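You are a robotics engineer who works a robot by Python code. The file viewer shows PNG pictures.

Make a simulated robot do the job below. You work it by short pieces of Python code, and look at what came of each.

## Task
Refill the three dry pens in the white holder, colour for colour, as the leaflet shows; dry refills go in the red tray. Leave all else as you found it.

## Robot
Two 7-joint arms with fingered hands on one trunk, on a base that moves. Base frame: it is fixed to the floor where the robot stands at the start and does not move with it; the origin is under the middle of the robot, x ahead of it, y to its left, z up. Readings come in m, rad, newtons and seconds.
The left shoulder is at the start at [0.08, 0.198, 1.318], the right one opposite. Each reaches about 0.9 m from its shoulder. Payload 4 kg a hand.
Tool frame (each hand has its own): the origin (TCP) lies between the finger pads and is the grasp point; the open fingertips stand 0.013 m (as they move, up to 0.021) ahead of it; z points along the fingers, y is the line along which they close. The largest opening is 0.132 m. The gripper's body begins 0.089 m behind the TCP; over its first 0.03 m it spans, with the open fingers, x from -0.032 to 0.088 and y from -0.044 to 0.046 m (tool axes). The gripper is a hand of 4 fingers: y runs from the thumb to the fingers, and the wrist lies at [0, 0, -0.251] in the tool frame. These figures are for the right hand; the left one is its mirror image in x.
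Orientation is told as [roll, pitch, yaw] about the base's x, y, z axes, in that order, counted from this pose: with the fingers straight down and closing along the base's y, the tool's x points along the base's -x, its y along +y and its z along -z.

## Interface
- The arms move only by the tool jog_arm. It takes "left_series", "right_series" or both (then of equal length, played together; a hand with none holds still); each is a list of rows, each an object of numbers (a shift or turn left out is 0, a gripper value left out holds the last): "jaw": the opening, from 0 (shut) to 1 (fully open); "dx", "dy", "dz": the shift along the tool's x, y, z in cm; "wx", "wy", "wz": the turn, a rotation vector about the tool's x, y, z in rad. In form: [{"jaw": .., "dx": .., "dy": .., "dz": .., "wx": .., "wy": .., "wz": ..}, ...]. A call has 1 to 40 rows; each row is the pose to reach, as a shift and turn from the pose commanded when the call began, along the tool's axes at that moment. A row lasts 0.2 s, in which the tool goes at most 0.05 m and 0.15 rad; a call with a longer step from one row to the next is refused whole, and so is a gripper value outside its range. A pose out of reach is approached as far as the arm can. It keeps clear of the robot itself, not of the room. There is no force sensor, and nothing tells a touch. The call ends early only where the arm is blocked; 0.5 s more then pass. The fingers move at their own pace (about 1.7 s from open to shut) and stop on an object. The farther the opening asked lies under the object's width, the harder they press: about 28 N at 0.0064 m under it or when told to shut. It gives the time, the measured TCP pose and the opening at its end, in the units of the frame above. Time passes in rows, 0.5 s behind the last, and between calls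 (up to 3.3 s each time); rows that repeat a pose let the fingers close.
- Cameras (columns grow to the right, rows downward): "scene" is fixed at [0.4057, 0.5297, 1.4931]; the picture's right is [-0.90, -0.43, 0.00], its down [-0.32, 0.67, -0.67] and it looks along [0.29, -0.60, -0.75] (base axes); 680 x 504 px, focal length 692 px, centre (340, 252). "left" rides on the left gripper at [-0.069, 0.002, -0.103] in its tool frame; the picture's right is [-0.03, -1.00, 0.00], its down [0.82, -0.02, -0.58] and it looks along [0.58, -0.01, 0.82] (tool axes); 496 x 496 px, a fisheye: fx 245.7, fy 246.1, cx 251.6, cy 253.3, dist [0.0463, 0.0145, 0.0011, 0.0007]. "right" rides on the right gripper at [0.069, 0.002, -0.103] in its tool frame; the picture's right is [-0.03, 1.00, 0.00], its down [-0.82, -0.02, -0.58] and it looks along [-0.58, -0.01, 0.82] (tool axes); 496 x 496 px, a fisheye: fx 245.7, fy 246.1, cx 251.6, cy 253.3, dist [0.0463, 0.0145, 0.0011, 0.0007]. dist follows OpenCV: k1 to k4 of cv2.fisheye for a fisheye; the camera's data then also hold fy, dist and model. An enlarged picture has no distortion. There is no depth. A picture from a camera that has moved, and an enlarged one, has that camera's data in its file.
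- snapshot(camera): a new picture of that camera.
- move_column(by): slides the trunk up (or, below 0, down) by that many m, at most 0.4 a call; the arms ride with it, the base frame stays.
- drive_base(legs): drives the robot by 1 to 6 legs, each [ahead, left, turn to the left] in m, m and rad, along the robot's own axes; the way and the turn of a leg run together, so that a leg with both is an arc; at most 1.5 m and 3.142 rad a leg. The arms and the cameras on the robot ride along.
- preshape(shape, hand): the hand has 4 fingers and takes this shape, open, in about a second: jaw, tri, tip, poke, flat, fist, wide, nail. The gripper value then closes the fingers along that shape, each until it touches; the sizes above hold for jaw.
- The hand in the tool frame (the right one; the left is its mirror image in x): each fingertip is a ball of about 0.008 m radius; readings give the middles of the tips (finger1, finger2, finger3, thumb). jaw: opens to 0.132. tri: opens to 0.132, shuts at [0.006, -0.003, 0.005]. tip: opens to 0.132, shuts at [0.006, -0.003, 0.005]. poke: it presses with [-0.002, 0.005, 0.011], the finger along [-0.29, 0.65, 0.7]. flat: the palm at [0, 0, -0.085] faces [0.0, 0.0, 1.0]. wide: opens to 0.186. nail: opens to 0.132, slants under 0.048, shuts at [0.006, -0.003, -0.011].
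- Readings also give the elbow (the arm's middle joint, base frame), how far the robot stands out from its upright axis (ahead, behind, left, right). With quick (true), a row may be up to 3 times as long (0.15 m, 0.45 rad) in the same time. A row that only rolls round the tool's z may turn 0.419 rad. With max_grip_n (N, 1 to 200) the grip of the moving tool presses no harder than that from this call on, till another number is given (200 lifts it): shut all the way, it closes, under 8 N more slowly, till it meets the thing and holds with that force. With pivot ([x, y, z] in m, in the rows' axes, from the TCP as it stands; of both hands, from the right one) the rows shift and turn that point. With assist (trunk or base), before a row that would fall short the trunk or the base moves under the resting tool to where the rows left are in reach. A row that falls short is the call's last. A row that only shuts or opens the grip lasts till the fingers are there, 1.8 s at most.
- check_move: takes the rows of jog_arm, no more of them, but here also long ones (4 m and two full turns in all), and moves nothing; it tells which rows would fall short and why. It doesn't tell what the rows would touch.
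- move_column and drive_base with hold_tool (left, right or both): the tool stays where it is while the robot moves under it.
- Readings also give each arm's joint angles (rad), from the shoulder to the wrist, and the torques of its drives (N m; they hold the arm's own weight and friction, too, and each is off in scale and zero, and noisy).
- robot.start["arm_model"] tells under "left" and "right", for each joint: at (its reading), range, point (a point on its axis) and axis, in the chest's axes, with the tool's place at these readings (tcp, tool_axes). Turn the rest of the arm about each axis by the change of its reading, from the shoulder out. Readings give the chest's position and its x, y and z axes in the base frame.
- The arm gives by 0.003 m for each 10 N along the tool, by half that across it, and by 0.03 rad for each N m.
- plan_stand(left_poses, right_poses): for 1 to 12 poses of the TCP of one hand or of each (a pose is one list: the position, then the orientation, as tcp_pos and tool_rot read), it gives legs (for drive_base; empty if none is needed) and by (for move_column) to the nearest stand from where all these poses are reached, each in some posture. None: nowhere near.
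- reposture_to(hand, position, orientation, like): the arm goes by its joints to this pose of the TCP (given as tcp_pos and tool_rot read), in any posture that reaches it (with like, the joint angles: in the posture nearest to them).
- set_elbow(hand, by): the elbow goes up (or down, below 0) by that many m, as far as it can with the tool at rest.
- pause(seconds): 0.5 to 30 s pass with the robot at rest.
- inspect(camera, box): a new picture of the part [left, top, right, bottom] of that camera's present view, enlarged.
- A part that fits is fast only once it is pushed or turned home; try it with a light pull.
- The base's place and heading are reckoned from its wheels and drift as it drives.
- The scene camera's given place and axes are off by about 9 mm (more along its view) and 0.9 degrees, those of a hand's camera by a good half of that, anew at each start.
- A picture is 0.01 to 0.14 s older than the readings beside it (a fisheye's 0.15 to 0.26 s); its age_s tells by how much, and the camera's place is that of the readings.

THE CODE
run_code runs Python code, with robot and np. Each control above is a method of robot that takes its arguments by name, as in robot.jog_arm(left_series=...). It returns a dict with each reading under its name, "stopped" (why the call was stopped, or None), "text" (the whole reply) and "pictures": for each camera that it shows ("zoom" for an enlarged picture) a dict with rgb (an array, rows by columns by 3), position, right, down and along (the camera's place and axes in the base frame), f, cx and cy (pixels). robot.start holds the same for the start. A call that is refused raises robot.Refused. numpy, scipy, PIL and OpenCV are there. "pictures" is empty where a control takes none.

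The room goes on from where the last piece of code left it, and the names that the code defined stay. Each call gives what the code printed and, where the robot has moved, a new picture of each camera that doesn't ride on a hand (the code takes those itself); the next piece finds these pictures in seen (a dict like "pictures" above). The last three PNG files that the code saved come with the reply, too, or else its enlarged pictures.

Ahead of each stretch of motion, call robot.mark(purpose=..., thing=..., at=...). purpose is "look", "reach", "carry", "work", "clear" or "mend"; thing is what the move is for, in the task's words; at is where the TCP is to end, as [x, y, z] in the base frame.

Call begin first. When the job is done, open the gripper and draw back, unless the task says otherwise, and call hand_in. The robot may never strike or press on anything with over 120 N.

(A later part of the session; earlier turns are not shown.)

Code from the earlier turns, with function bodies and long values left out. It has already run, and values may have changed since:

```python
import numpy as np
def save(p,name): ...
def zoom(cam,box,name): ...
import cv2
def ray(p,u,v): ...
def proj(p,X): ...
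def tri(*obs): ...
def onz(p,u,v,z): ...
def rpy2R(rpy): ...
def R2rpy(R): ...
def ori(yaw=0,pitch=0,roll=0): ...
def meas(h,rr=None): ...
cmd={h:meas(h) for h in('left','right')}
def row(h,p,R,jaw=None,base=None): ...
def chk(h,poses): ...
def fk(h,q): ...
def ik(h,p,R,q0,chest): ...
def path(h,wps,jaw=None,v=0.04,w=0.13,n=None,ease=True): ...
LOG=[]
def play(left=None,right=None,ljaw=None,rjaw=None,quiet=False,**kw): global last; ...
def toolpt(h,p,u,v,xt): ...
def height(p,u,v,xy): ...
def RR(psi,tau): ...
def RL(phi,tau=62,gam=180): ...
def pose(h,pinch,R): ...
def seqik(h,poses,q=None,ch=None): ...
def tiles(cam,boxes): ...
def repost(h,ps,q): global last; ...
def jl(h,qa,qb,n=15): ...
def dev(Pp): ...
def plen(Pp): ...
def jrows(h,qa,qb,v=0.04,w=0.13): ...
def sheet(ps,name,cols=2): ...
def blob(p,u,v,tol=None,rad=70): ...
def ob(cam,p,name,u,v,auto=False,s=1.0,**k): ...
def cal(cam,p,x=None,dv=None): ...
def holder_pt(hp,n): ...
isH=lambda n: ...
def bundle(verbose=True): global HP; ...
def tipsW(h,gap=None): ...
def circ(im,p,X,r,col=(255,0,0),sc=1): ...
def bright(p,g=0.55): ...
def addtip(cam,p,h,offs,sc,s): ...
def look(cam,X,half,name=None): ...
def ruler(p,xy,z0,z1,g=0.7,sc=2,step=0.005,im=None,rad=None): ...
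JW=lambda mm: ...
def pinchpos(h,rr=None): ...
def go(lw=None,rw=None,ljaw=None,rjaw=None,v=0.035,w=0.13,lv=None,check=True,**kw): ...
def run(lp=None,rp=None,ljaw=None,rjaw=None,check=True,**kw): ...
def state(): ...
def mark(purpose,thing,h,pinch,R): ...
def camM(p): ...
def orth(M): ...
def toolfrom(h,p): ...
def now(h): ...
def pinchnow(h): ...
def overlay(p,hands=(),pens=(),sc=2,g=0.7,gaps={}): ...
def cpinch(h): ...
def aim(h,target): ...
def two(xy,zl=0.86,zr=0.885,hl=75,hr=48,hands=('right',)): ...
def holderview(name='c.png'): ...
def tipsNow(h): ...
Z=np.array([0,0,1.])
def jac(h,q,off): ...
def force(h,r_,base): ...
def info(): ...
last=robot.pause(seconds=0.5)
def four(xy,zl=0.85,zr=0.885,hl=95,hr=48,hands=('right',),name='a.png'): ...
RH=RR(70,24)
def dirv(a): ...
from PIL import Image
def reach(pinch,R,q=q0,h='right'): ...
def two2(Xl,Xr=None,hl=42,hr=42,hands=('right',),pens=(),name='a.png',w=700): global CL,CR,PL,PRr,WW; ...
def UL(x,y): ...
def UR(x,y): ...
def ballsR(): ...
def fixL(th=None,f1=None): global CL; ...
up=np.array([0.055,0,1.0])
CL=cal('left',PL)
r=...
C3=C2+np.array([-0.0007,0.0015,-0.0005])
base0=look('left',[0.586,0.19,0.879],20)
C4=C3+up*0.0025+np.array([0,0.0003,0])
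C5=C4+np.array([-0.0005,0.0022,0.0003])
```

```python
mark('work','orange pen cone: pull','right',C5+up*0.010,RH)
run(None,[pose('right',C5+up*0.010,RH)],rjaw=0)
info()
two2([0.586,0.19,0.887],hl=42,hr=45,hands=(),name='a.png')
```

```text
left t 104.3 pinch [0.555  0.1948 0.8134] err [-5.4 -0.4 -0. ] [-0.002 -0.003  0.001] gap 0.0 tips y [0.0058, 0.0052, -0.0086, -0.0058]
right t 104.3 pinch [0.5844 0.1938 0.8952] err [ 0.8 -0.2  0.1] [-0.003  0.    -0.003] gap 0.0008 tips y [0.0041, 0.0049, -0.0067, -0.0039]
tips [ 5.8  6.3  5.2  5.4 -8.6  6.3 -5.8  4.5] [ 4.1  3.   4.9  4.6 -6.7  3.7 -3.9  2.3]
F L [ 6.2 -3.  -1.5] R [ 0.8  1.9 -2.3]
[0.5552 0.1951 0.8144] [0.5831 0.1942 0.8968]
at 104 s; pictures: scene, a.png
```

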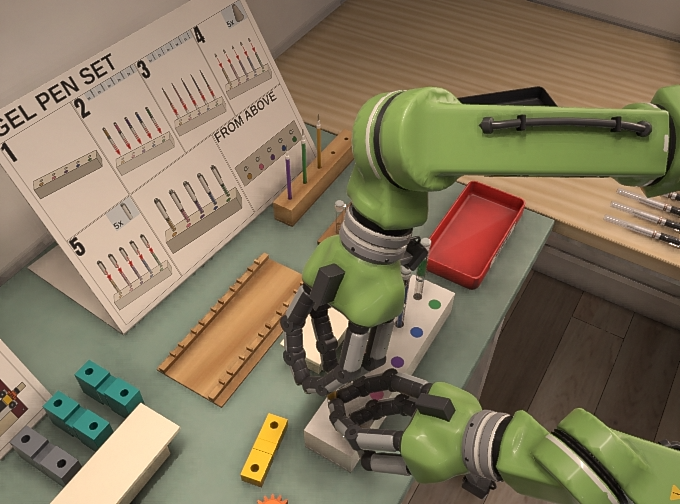

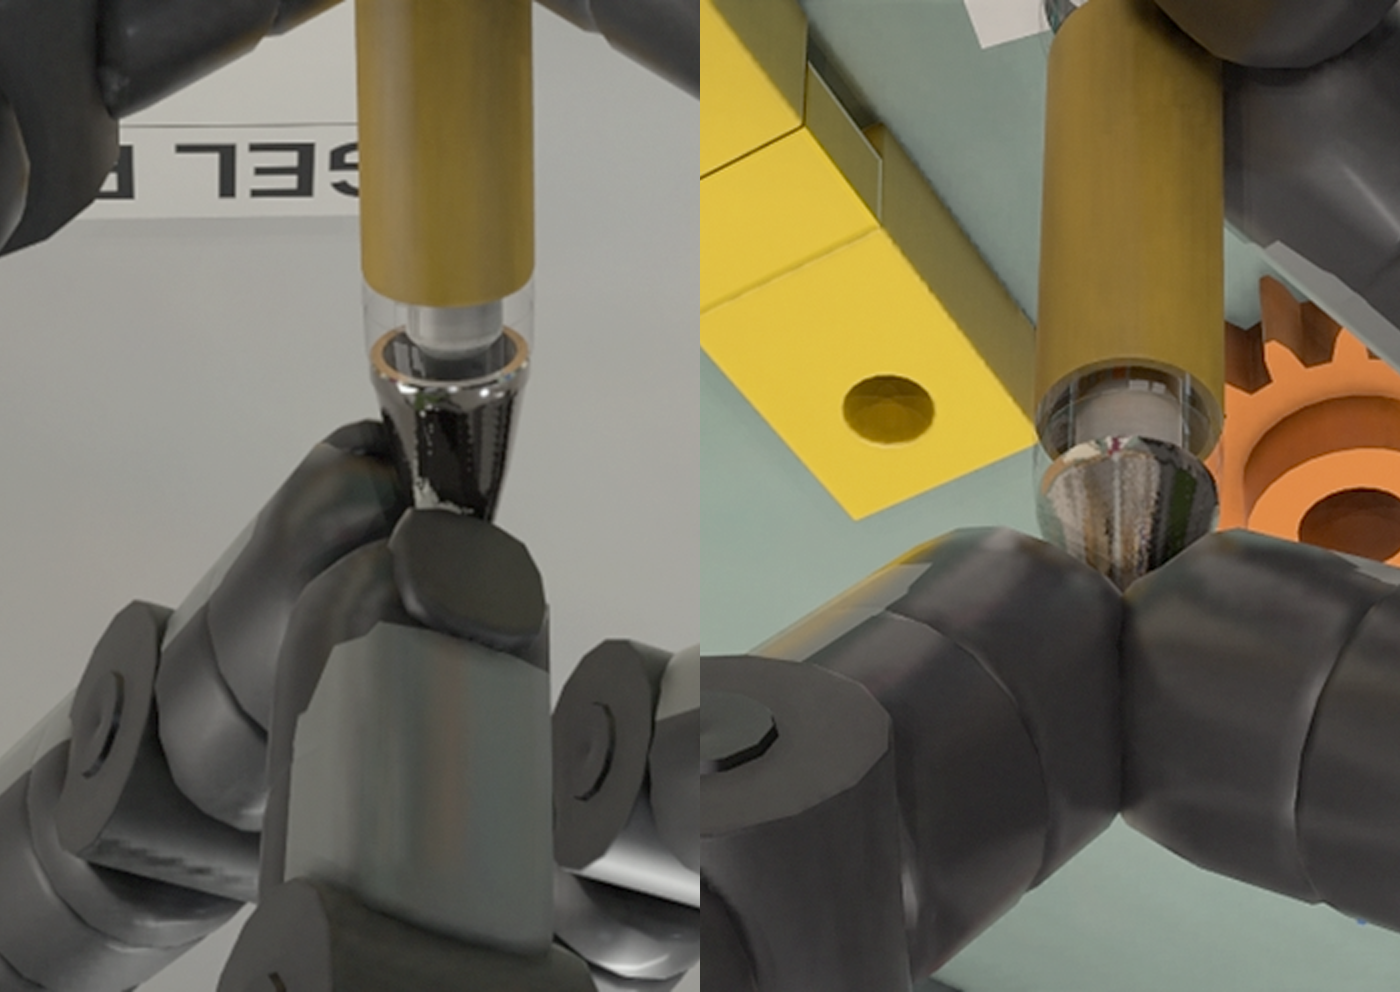

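```python
T0=C5+up*0.001
for psi in(35,60,90,110,125,135):
    print(psi,reach(T0,RR(psi,24),np.array(last['right_joint angles'])))
```

```text
35 (array([-0.6686,  0.4538,  0.6908,  0.5479,  0.4181, -1.5156, -1.0688]), np.float64(1.0854284368770115e-05))
60 (array([-0.6011,  0.501 ,  0.6524,  0.5221,  0.6378, -1.5462, -1.5785]), np.float64(3.2402360070870116e-06))
90 (array([-0.5421,  0.7298,  0.4453,  0.4164,  0.8599, -1.6508, -2.1342]), np.float64(1.0401381862751705e-05))
110 (array([-0.5243,  1.0852,  0.0485,  0.3263,  0.9267, -1.6768, -2.5185]), np.float64(7.979489334724393e-05))
125 (array([-0.5254,  1.2804, -0.2106,  0.329 ,  0.9184, -1.6601, -2.7885]), np.float64(0.06795968928404904))
135 (array([-0.5305,  1.2842, -0.2108,  0.329 ,  0.9122, -1.687 , -2.929 ]), np.float64(0.12198840798288005))
at 104 s; pictures: none, as the robot has not moved
```

```python
T0=C5+up*0.001+np.array([0.0005,0.0003,0])
mark('reach','orange pen cone: grip to unscrew','right',T0,RR(35,24))
rp=[cmd['right']]+path('right',[pose('right',T0+up*0.004,RR(52,24)),pose('right',T0,RR(35,24))],w=0.14)
run(None,rp,rjaw=JW(14))
info()
two2([0.586,0.192,0.887],hl=42,hr=45,hands=('right',),name='a.png')
ref0=look('left',[0.586,0.192,0.879],20)
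```

```text
left t 106.6 pinch [0.5551 0.1945 0.8134] err [-5.3 -0.7 -0. ] [-0.002 -0.003  0.   ] gap 0.0 tips y [0.0058, 0.0059, -0.0083, -0.0058]
right t 106.6 pinch [0.5839 0.1942 0.8851] err [ 0.2  0.  -0.9] [-0.005 -0.001  0.004] gap 0.014 tips y [0.0153, 0.0146, -0.0152, -0.0151]
tips [ 5.8  6.3  5.9  4.7 -8.3  5.  -5.8  4.5] [ 15.3   4.6  14.6   4.9 -15.2   4.6 -15.1   5.5]
F L [ 4.9 -1.  -0.7] R [ 1.9 -0.  -1.6]
[0.5553 0.1949 0.8145] [0.5839 0.1945 0.8852]
at 107 s; pictures: scene, a.png
```

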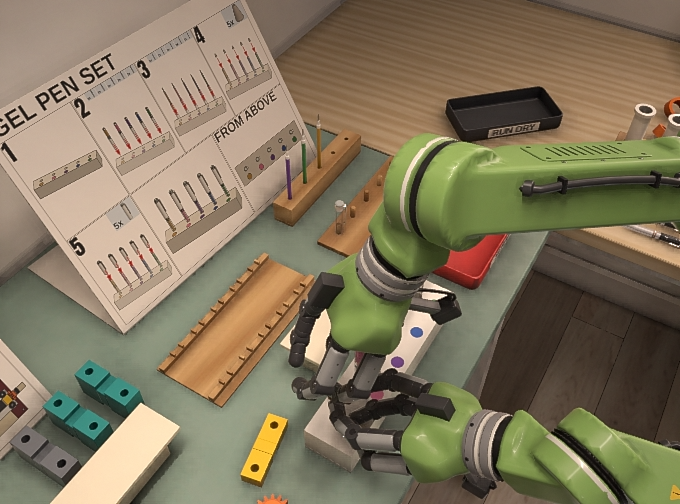

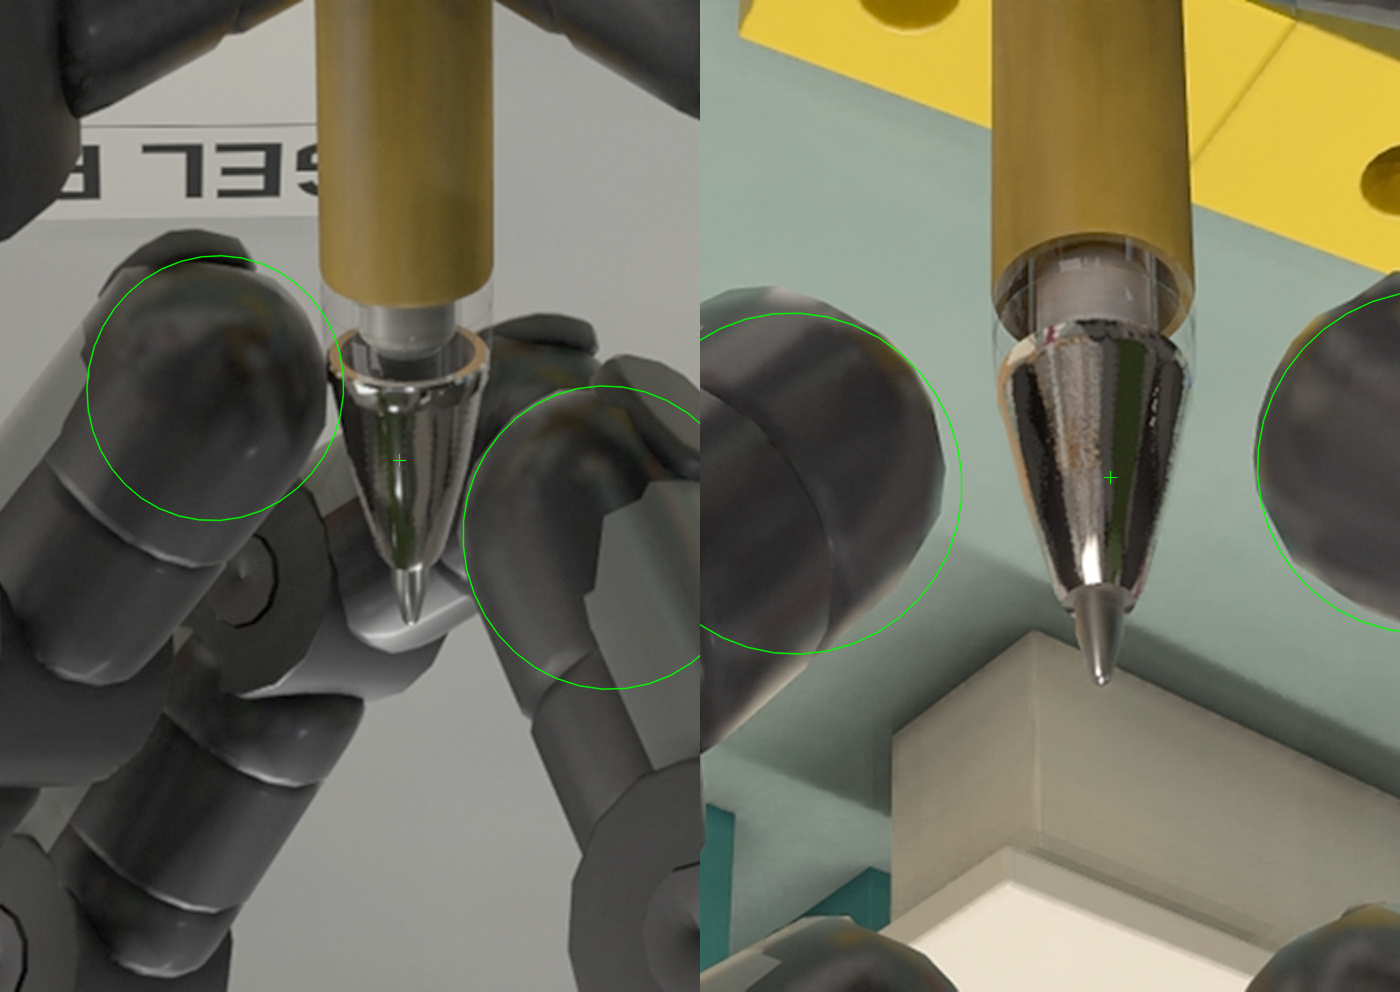

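```python
txt0=look('left',[0.582,0.193,0.826],30)
T1=T0+np.array([0.001,0.0007,0.0005])
mark('work','orange pen cone: unscrew','right',T1,RR(100,24))
rp=[pose('right',T1,RR(35,24))]*2+[pose('right',T1,RR(35+65*i/8,24)) for i in range(1,9)]
run(None,rp,rjaw=[JW(14),0],max_grip_n=7)
info()
two2([0.586,0.192,0.887],hl=42,hr=45,hands=(),name='a.png')
txt1=look('left',[0.582,0.193,0.826],30);ref1=look('left',[0.586,0.192,0.879],20)
Image.fromarray(np.vstack([np.hstack([bright(txt0,0.7),bright(txt1,0.7)]),np.hstack([bright(ref0,0.7),bright(ref1,0.7)])])).resize((1400,1400),Image.LANCZOS).save('b.png')
```

```text
left t 109.3 pinch [0.5552 0.1941 0.8135] err [-5.2 -1.1  0.1] [-0.001 -0.003  0.   ] gap 0.0 tips y [0.0058, 0.0059, -0.0083, -0.0058]
right t 109.3 pinch [0.5838 0.1949 0.8866] err [-1.  -0.1  0.1] [ 0.    -0.002  0.005] gap 0.0001 tips y [0.0094, 0.0054, -0.0057, -0.0081]
tips [ 5.8  6.3  5.9  4.7 -8.3  5.  -5.8  4.5] [ 9.4  5.4  5.4  3.7 -5.7  5.6 -8.1  4.9]
F L [ 5.   0.1 -1. ] R [ 1.1 -1.5 -2. ]
[0.5557 0.1946 0.8144] [0.5852 0.1963 0.8875]
at 109 s; pictures: scene, a.png, b.png
```

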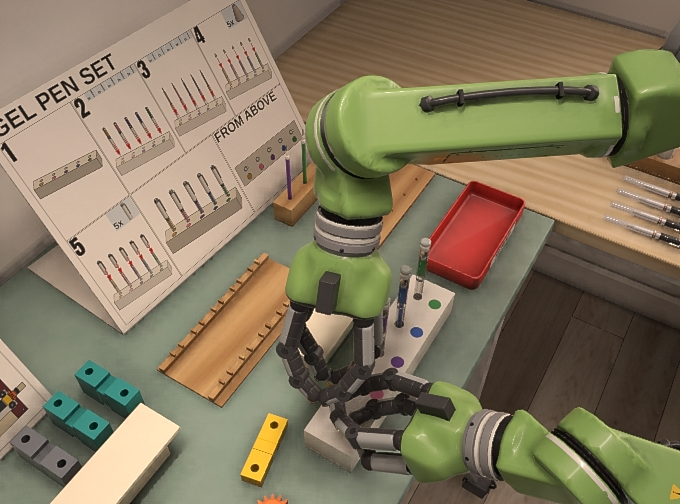

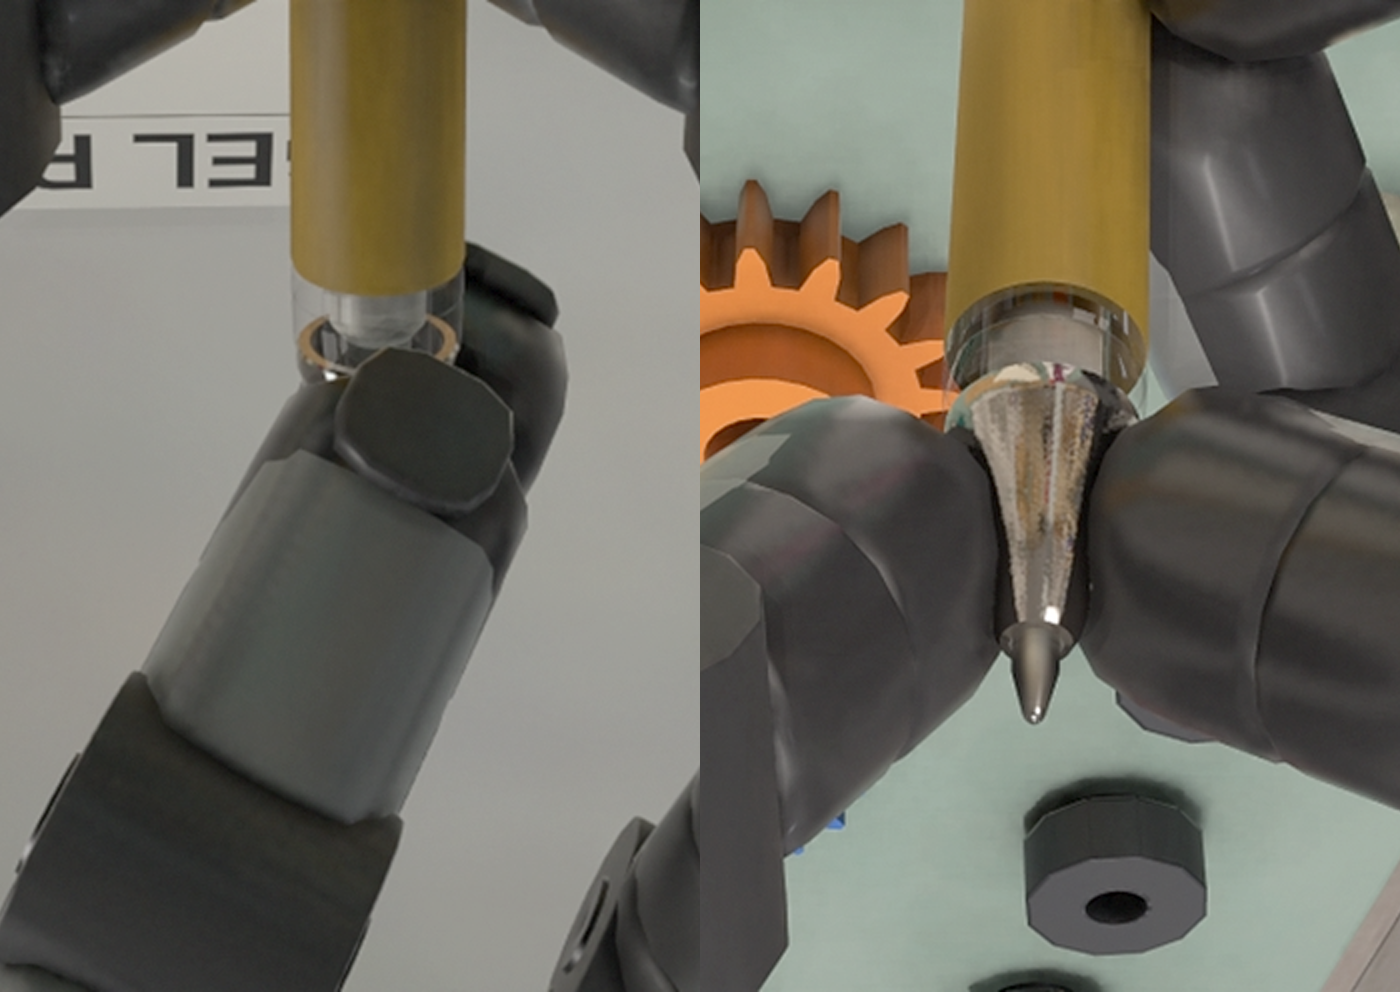

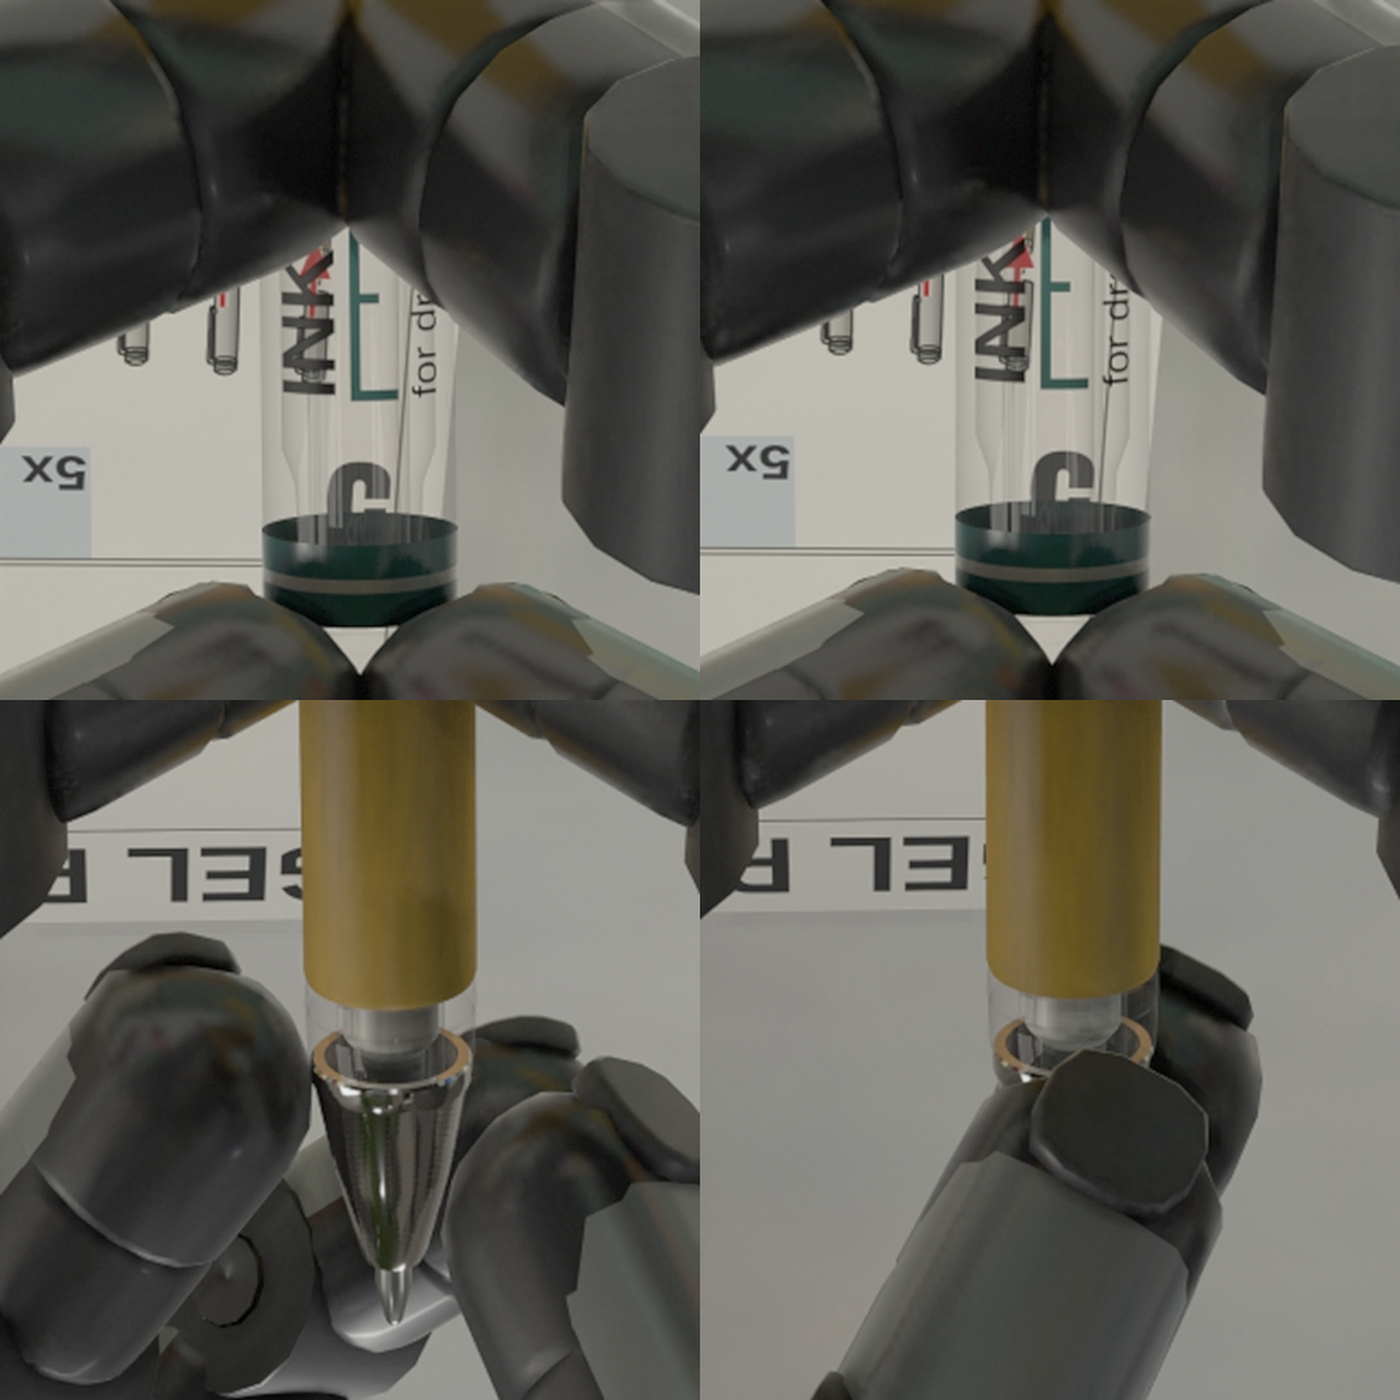

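```python
def crop(p,x0,y0,w=110,h=90,s=7): return np.array(Image.fromarray(bright(p,0.6)).crop((x0,y0,x0+w,y0+h)).resize((w*s,h*s),Image.BICUBIC))
def gripedge(p):
    im=p['rgb'].astype(float);yel=(im[...,0]-im[...,2])
    m=yel>30
    rows=np.where(m.sum(1)>60)[0];y1=rows.max()
    xs=np.where(m[y1-25])[0];xc=(xs.min()+xs.max())/2
    col=yel[y1-12:y1+14,int(xc)-10:int(xc)+11].mean(1);hi=col[:4].mean();lo=col[-3:].mean()
    i=np.where(col<(hi+lo)/2)[0][0];ye=y1-12+i-1+(col[i-1]-(hi+lo)/2)/(col[i-1]-col[i])
    return xc,ye,xs.max()-xs.min()
outs=[]
for p in(base0,ref0,ref1):
    xc,ye,w=gripedge(p);print(xc,ye,w,p['f'])
    M=np.array([[5,0,-5*(xc-70)],[0,5,-5*(ye-25)]],float)
    o=cv2.warpAffine(bright(p,0.6),M,(700,450),flags=cv2.INTER_CUBIC)
    for y in range(100,450,50): cv2.line(o,(0,y),(700,y),(255,0,0),1)
    outs.append(o)
Image.fromarray(np.hstack(outs)).save('a.png')
```

```text
271.0 212.08651716500555 122 1850.3
275.5 219.53271713615024 121 1850.3
264.0 211.16709474885846 122 1850.3
at 109 s; pictures: none, as the robot has not moved
```

View a.png

```text
The path a.png is not an absolute path, it should start with `/`. Maybe you meant /a.png?
```

```python
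Image.fromarray(np.vstack(outs)).resize((840,1620),Image.BICUBIC).save('cmp.png')
for p in(base0,ref0,ref1):
    xc,ye,w=gripedge(p)
    im=p['rgb'].astype(float);yel=(im[...,0]-im[...,2])
    sub=yel[int(ye)+8:int(ye)+50,int(xc)-58:int(xc)-30].clip(12,None)-12
    yy,xx=np.mgrid[:sub.shape[0],:sub.shape[1]]
    print((sub*yy).sum()/sub.sum()+int(ye)+8-ye,(sub*xx).sum()/sub.sum()+int(xc)-58-xc)
```

```text
32.7963793767604 -46.922821456934514
33.85515210370798 -45.27778653012996
33.45673104106467 -46.867036720751514
at 109 s; pictures: cmp.png
```

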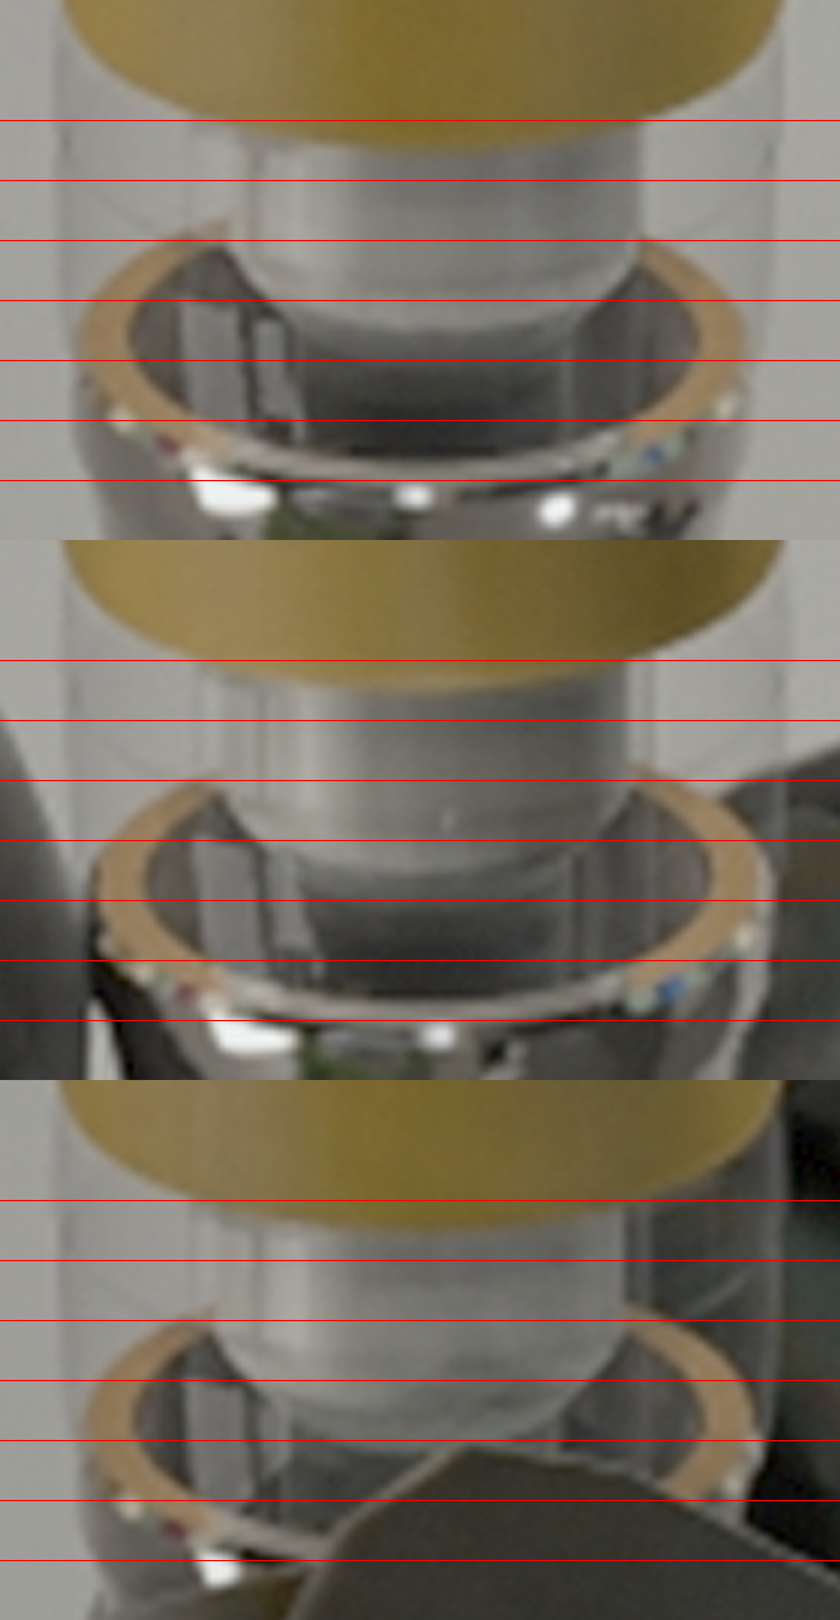

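```python
RT=RR(100,24);T2=T1-up*0.0035
mark('work','orange pen cone: firm grip','right',T2,RT)
run(None,[pose('right',T2,RT)]*2,rjaw=0,max_grip_n=18)
info()
two2([0.586,0.192,0.887],hl=42,hr=45,hands=(),name='a.png')
```

```text
left t 110.1 pinch [0.5554 0.1939 0.8138] err [-5.  -1.3  0.4] [-0.001 -0.004 -0.005] gap 0.0 tips y [0.0058, 0.0087, -0.0039, -0.0058]
right t 110.1 pinch [0.5845 0.1974 0.8839] err [-0.1  2.3  0.9] [ 0.003 -0.003  0.004] gap 0.0001 tips y [0.0055, 0.0054, -0.0036, -0.0011]
tips [ 5.8  6.3  8.7  6.  -3.9  3.5 -5.8  4.5] [ 5.5  4.3  5.4  3.7 -3.6  4.  -1.1  2.7]
F L [ 4.3  3.  -0.7] R [ 0.1 -5.4 -1.7]
[0.5555 0.1943 0.8138] [0.5859 0.1989 0.8841]
at 110 s; pictures: scene, a.png
```

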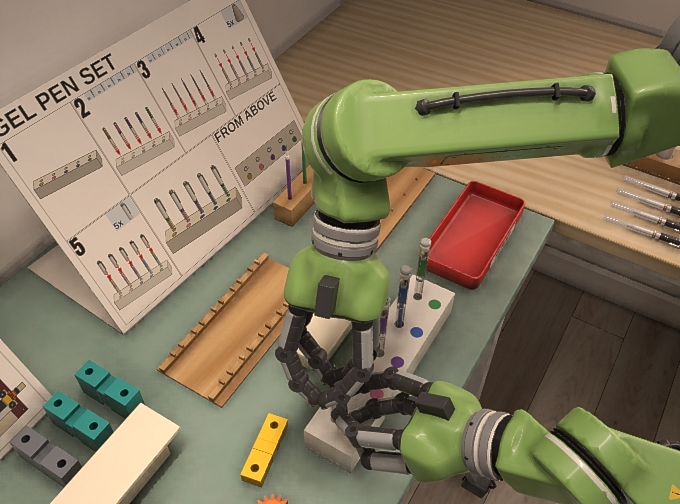

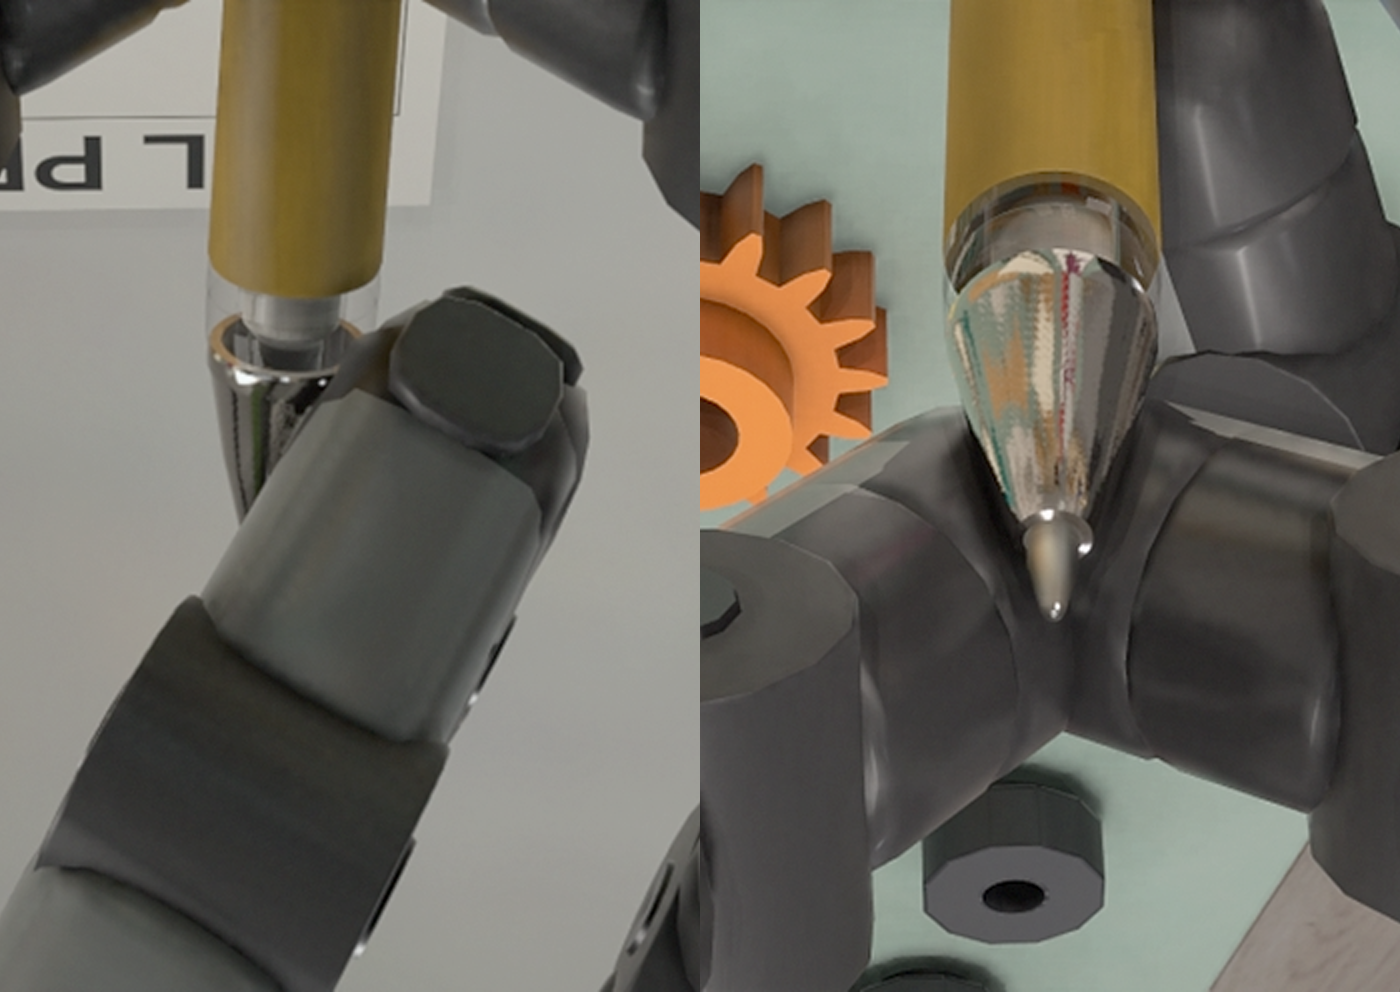

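```python
RV=RR(80,0)
print(reach([0.585,0.193,0.885],RV,np.array(last['right_joint angles'])))
up_=np.array([0.585,0.194,0.925])
mark('mend','orange pen cone: change to nail pinch','right',up_,RV)
rp=[cmd['right']]+path('right',[pose('right',T2+Z*0.02,RR(96,20)),pose('right',up_,RV)],w=0.14)
run(None,rp,rjaw=JW(20))
r=robot.preshape(shape='nail',hand='right');LOG.append(r);last=r
print(r['right_fingertips'],r['right_finger_gap'])
```

```text
(array([-0.6763,  1.3005, -0.2109,  0.3289,  0.4688, -1.5817, -1.8228]), np.float64(0.10093494384696573))
CHECK FAILED right hand would fall short: row 6 (row 6: the arm is stretched; short by 0.005 m and 0.14 rad; no clear posture reaches the last pose from here; it does with the base 0.1 m ahead and 0.0 to the left; it does with the tool turned by [-0.087, -0.524, 0.0] rad about the base axes; with assist the robot looks for a place from which the rows are in reach)
right fingertips at the last pose, as now bent (base frame): [[0.58, 0.195, 0.925], [0.585, 0.23, 0.926], [0.595, 0.229, 0.926], [0.586, 0.194, 0.928]]
Traceback (most recent call last):
  File "code109", line 7, in <module>
    run(None,rp,rjaw=JW(20))
    ~~~^^^^^^^^^^^^^^^^^^^^^
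  File "code29", line 21, in run
    print('CHECK FAILED',t);raise RuntimeError('check')
                            ^^^^^^^^^^^^^^^^^^^^^^^^^^^
RuntimeError: check
at 110 s; pictures: scene
```

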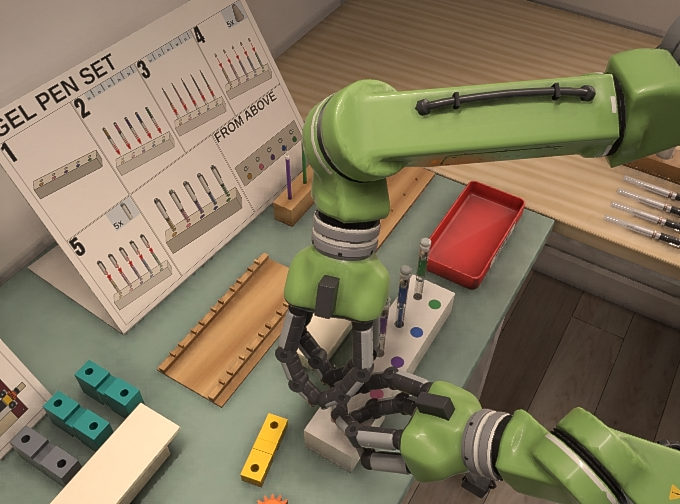

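```python
for tau in(0,5,8,12,16):
    print(tau,[(psi,round(reach([0.585,0.193,0.886],RR(psi,tau),np.array(last['right_joint angles']))[1],3),round(reach([0.585,0.193,0.93],RR(psi,tau),np.array(last['right_joint angles']))[1],3)) for psi in(40,55,70,85)])
```

```text
0 [(40, np.float64(0.117), np.float64(0.078)), (55, np.float64(0.114), np.float64(0.075)), (70, np.float64(0.107), np.float64(0.068)), (85, np.float64(0.096), np.float64(0.057))]
5 [(40, np.float64(0.033), np.float64(0.0)), (55, np.float64(0.034), np.float64(0.0)), (70, np.float64(0.036), np.float64(0.0)), (85, np.float64(0.039), np.float64(0.0))]
8 [(40, np.float64(0.0), np.float64(0.0)), (55, np.float64(0.0), np.float64(0.0)), (70, np.float64(0.0), np.float64(0.0)), (85, np.float64(0.005), np.float64(0.0))]
12 [(40, np.float64(0.0), np.float64(0.0)), (55, np.float64(0.0), np.float64(0.0)), (70, np.float64(0.0), np.float64(0.0)), (85, np.float64(0.0), np.float64(0.0))]
16 [(40, np.float64(0.0), np.float64(0.0)), (55, np.float64(0.0), np.float64(0.0)), (70, np.float64(0.0), np.float64(0.0)), (85, np.float64(0.0), np.float64(0.0))]
at 110 s; pictures: none, as the robot has not moved
```

```python
RV=RR(60,12)
up_=np.array([0.585,0.193,0.922])
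mark('mend','orange pen cone: change to nail pinch','right',up_,RV)
rp=[cmd['right']]+path('right',[pose('right',T2+Z*0.018,RR(88,21)),pose('right',up_,RV)],w=0.14)
run(None,rp,rjaw=JW(20))
r=robot.preshape(shape='nail',hand='right');LOG.append(r);last=r
print(r['right_fingertips'],r['right_finger_gap'])
run(None,[cmd['right']],rjaw=JW(16))
print(last['right_fingertips'],last['right_finger_gap'])
two2([0.586,0.193,0.915],[0.586,0.193,0.92],hl=70,hr=75,hands=(),name='a.png',w=900)
```

```text
left t 112.5 pinch [0.5567 0.1938 0.8145] err [-3.7 -1.4  1.1] [-0.002 -0.004 -0.001] gap 0.0 tips y [0.0058, 0.0075, -0.0059, -0.0058]
right t 112.5 pinch [0.5866 0.1921 0.9201] err [ 1.6 -0.9 -1.9] [ 0.     0.003 -0.003] gap 0.0187 tips y [0.0179, 0.0184, -0.0173, -0.0175]
[[0.0181, 0.0732, 0.006], [-0.018, 0.073, 0.0057], [-0.0188, -0.0734, 0.0064], [0.0179, -0.0727, 0.0064]] 0.1248
left t 116.2 pinch [0.5567 0.1937 0.8145] err [-3.7 -1.5  1.1] [-0.001 -0.004  0.   ] gap 0.0 tips y [0.0058, 0.0075, -0.0059, -0.0058]
right t 116.2 pinch [0.5867 0.192  0.9202] err [ 1.7 -1.  -1.8] [ 0.002  0.004 -0.   ] gap 0.016 tips y [0.0166, 0.0159, -0.0161, -0.0156]
[[0.0181, 0.0166, -0.011], [-0.0184, 0.0159, -0.0102], [-0.0181, -0.0161, -0.0111], [0.0176, -0.0156, -0.011]] 0.016
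at 116 s; pictures: scene, a.png
```

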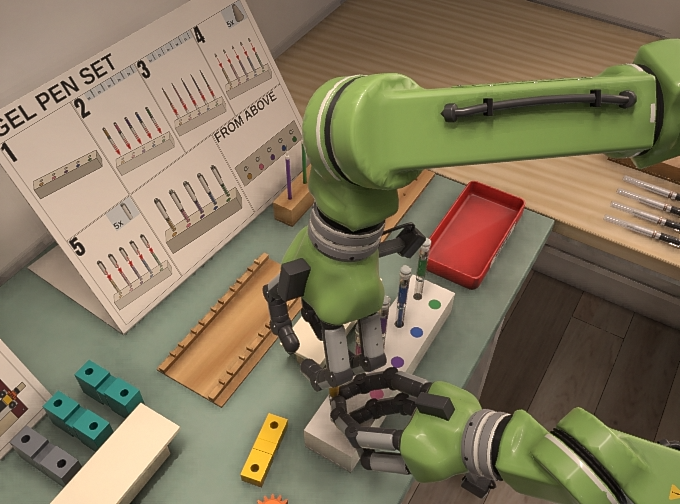

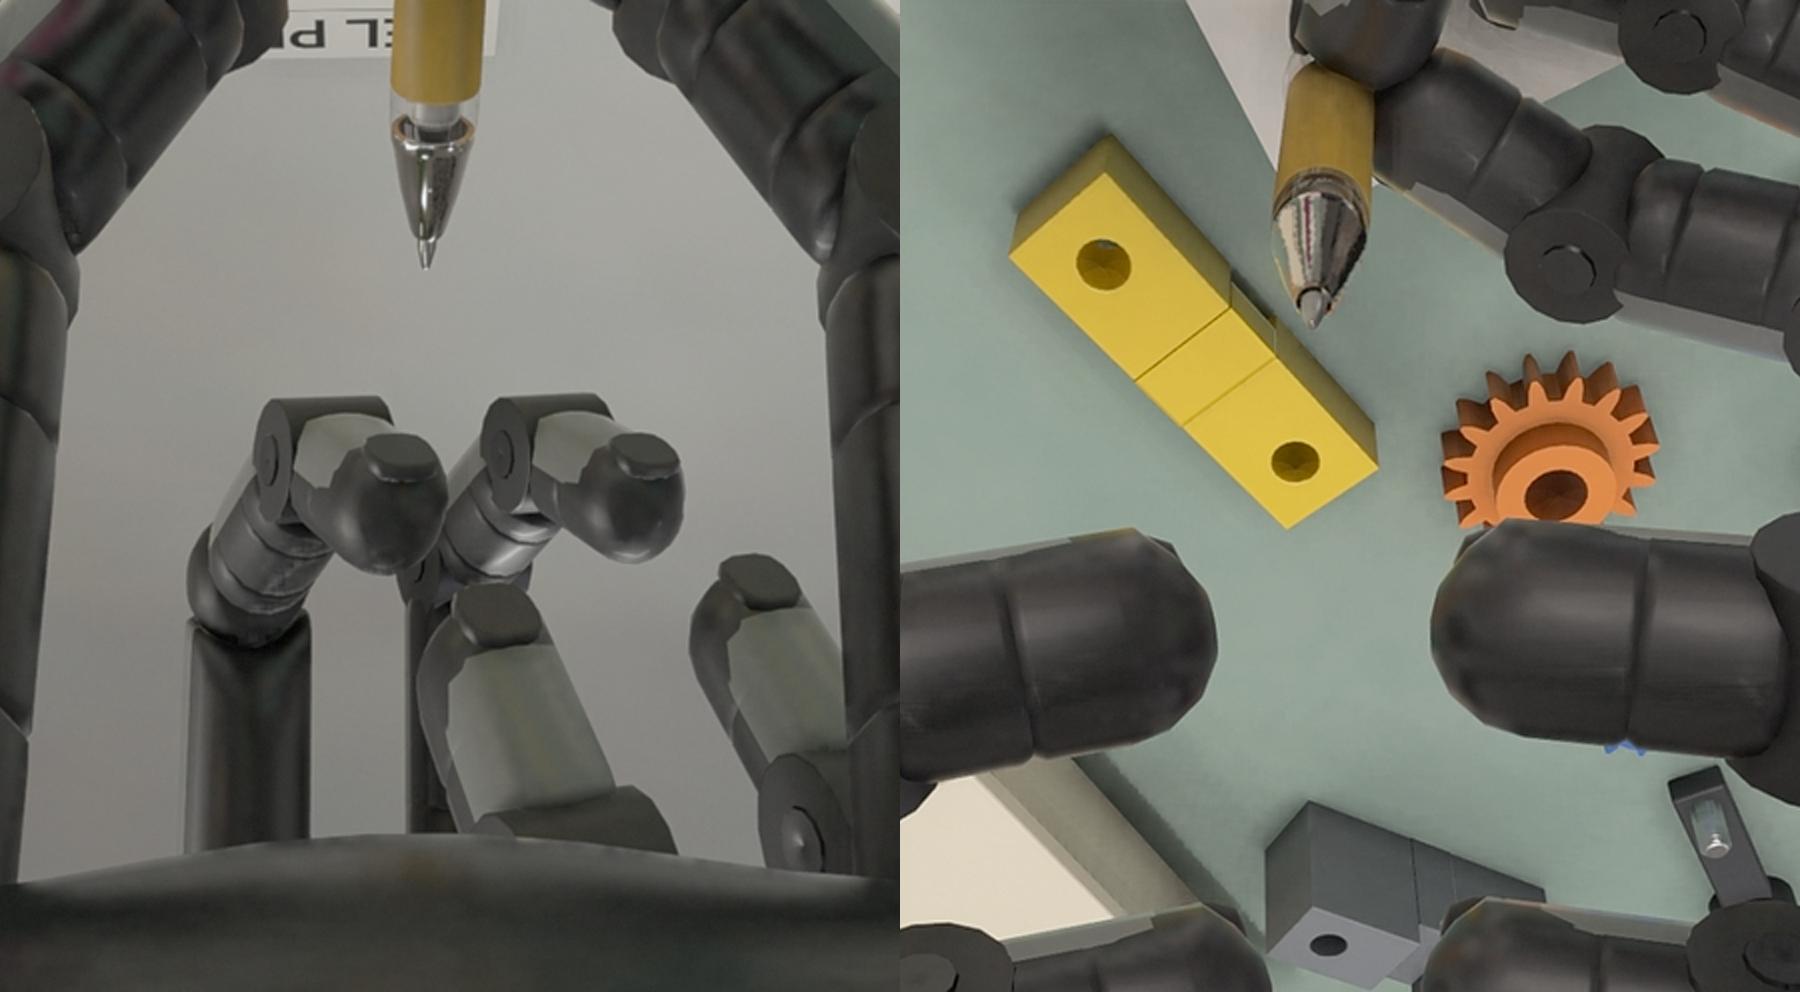

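```python
t,R=now('right')
for nm,v in[('thumb ball',[0.018,-0.0158,-0.011]),('thumb nail',[0.018,-0.0108,-0.0025]),('f1 ball',[0.018,0.0162,-0.011]),('f1 nail',[0.018,0.0112,-0.0025])]:
    X=t+R@np.array(v);print(nm,proj(CL,X)*2-[46,0],proj(CR,X)*2+[900-46,0])
tip,e=tri(UL(426,268),UR(1313,324));print(tip,e)
base,e=tri(UL(433,130),UR(1322,232));print(base,e)
OFFN=np.array([0.018,0,-0.0025]);print(t+R@OFFN, cmd['right'][0]+cmd['right'][1]@OFFN)
```

```text
thumb ball [379.7125 519.1497] [1135.9791  648.4328]
thumb nail [407.6155 480.375 ] [1207.0882  591.6058]
f1 ball [485.982  702.7859] [1565.2492  634.4224]
f1 nail [482.3509 598.4186] [1484.7721  582.3668]
[0.5851 0.1889 0.8949] [0.0005, 0.0005]
[0.5838 0.1896 0.8776] [0.0005, 0.0005]
[0.5853 0.1917 0.9292] [0.5842 0.1916 0.9293]
at 116 s; pictures: none, as the robot has not moved
```

```python
N0=cpinch('right')+np.array([-0.0015,-0.0026,-0.0500])
mark('reach','orange pen cone','right',N0,RV)
rp=[pose('right',N0+Z*s,RV) for s in(0.03,0.013,0.003,0)]
run(None,rp,rjaw=JW(15))
BR=np.array(last['right_joint torques'])
two2([0.584,0.19,0.885],[0.584,0.19,0.885],hl=42,hr=45,hands=(),name='a.png')
```

```text
left t 117.4 pinch [0.5567 0.1938 0.8145] err [-3.7 -1.4  1.1] [-0.001 -0.004  0.   ] gap 0.0 tips y [0.0058, 0.0075, -0.0059, -0.0058]
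right t 117.4 pinch [0.5846 0.1899 0.8708] err [ 1.1 -0.5 -1.2] [ 0.002  0.004 -0.   ] gap 0.0156 tips y [0.0166, 0.0159, -0.0161, -0.0147]
at 117 s; pictures: scene, a.png
```

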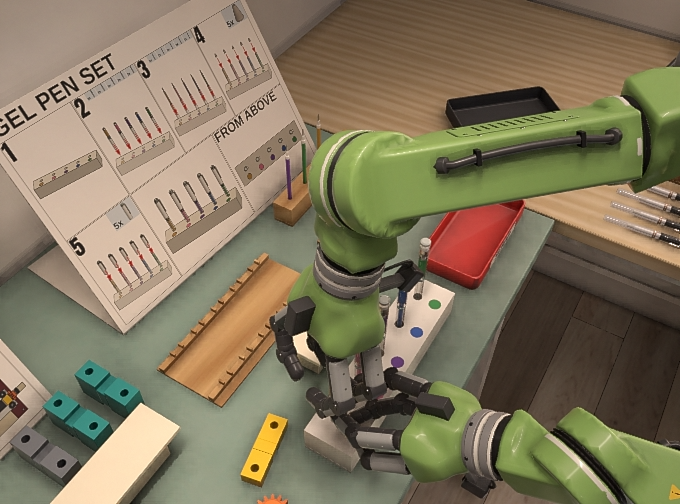

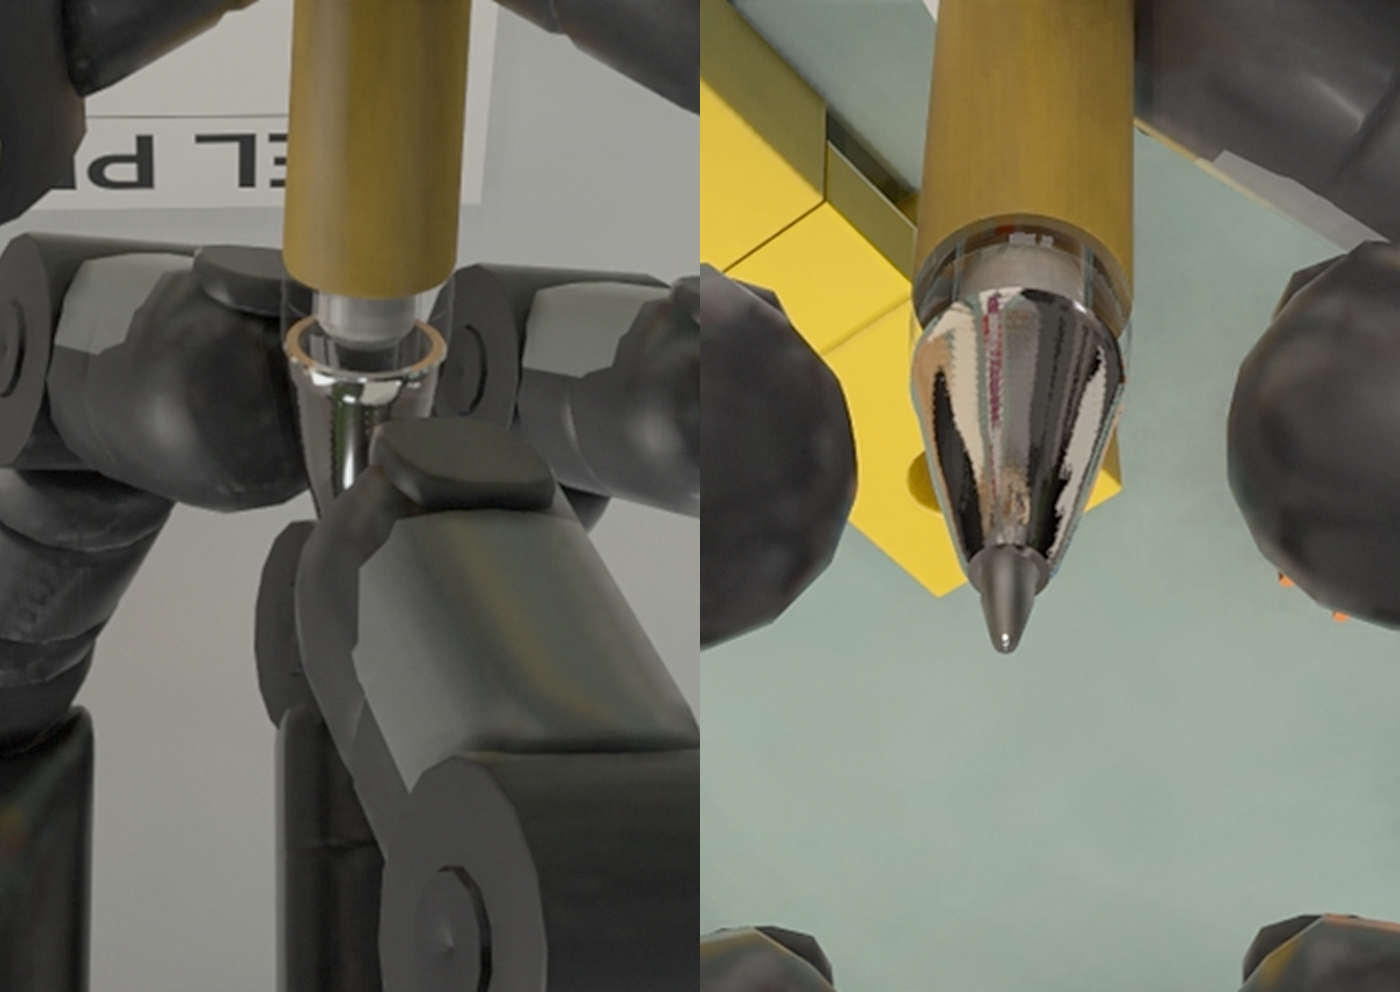

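```python
N1=N0+np.array([0.0009,-0.0004,-0.0005])
mark('reach','orange pen cone','right',N1,RV)
run(None,[pose('right',N1,RV)]*2,rjaw=[JW(15),0],max_grip_n=14)
info()
two2([0.584,0.19,0.885],[0.584,0.19,0.885],hl=42,hr=45,hands=(),name='a.png')
```

```text
left t 118.6 pinch [0.5567 0.1938 0.8146] err [-3.7 -1.4  1.2] [-0.001 -0.004  0.   ] gap 0.0 tips y [0.0058, 0.0075, -0.0059, -0.0058]
right t 118.6 pinch [0.5849 0.19   0.8708] err [ 0.6 -0.  -0.7] [ 0.001  0.004 -0.002] gap 0.002 tips y [0.0103, 0.0068, -0.0058, -0.0101]
tips [ 5.8  6.3  7.5  6.2 -5.9  4.2 -5.8  4.5] [ 10.3 -10.    6.8 -11.6  -5.8 -11.4 -10.1 -10.9]
F L [ 5.8  0.4 -1.7] R [ 0.5 -0.8 -0.4]
[0.556  0.1954 0.8134] [0.5845 0.191  0.8699]
at 119 s; pictures: scene, a.png
```

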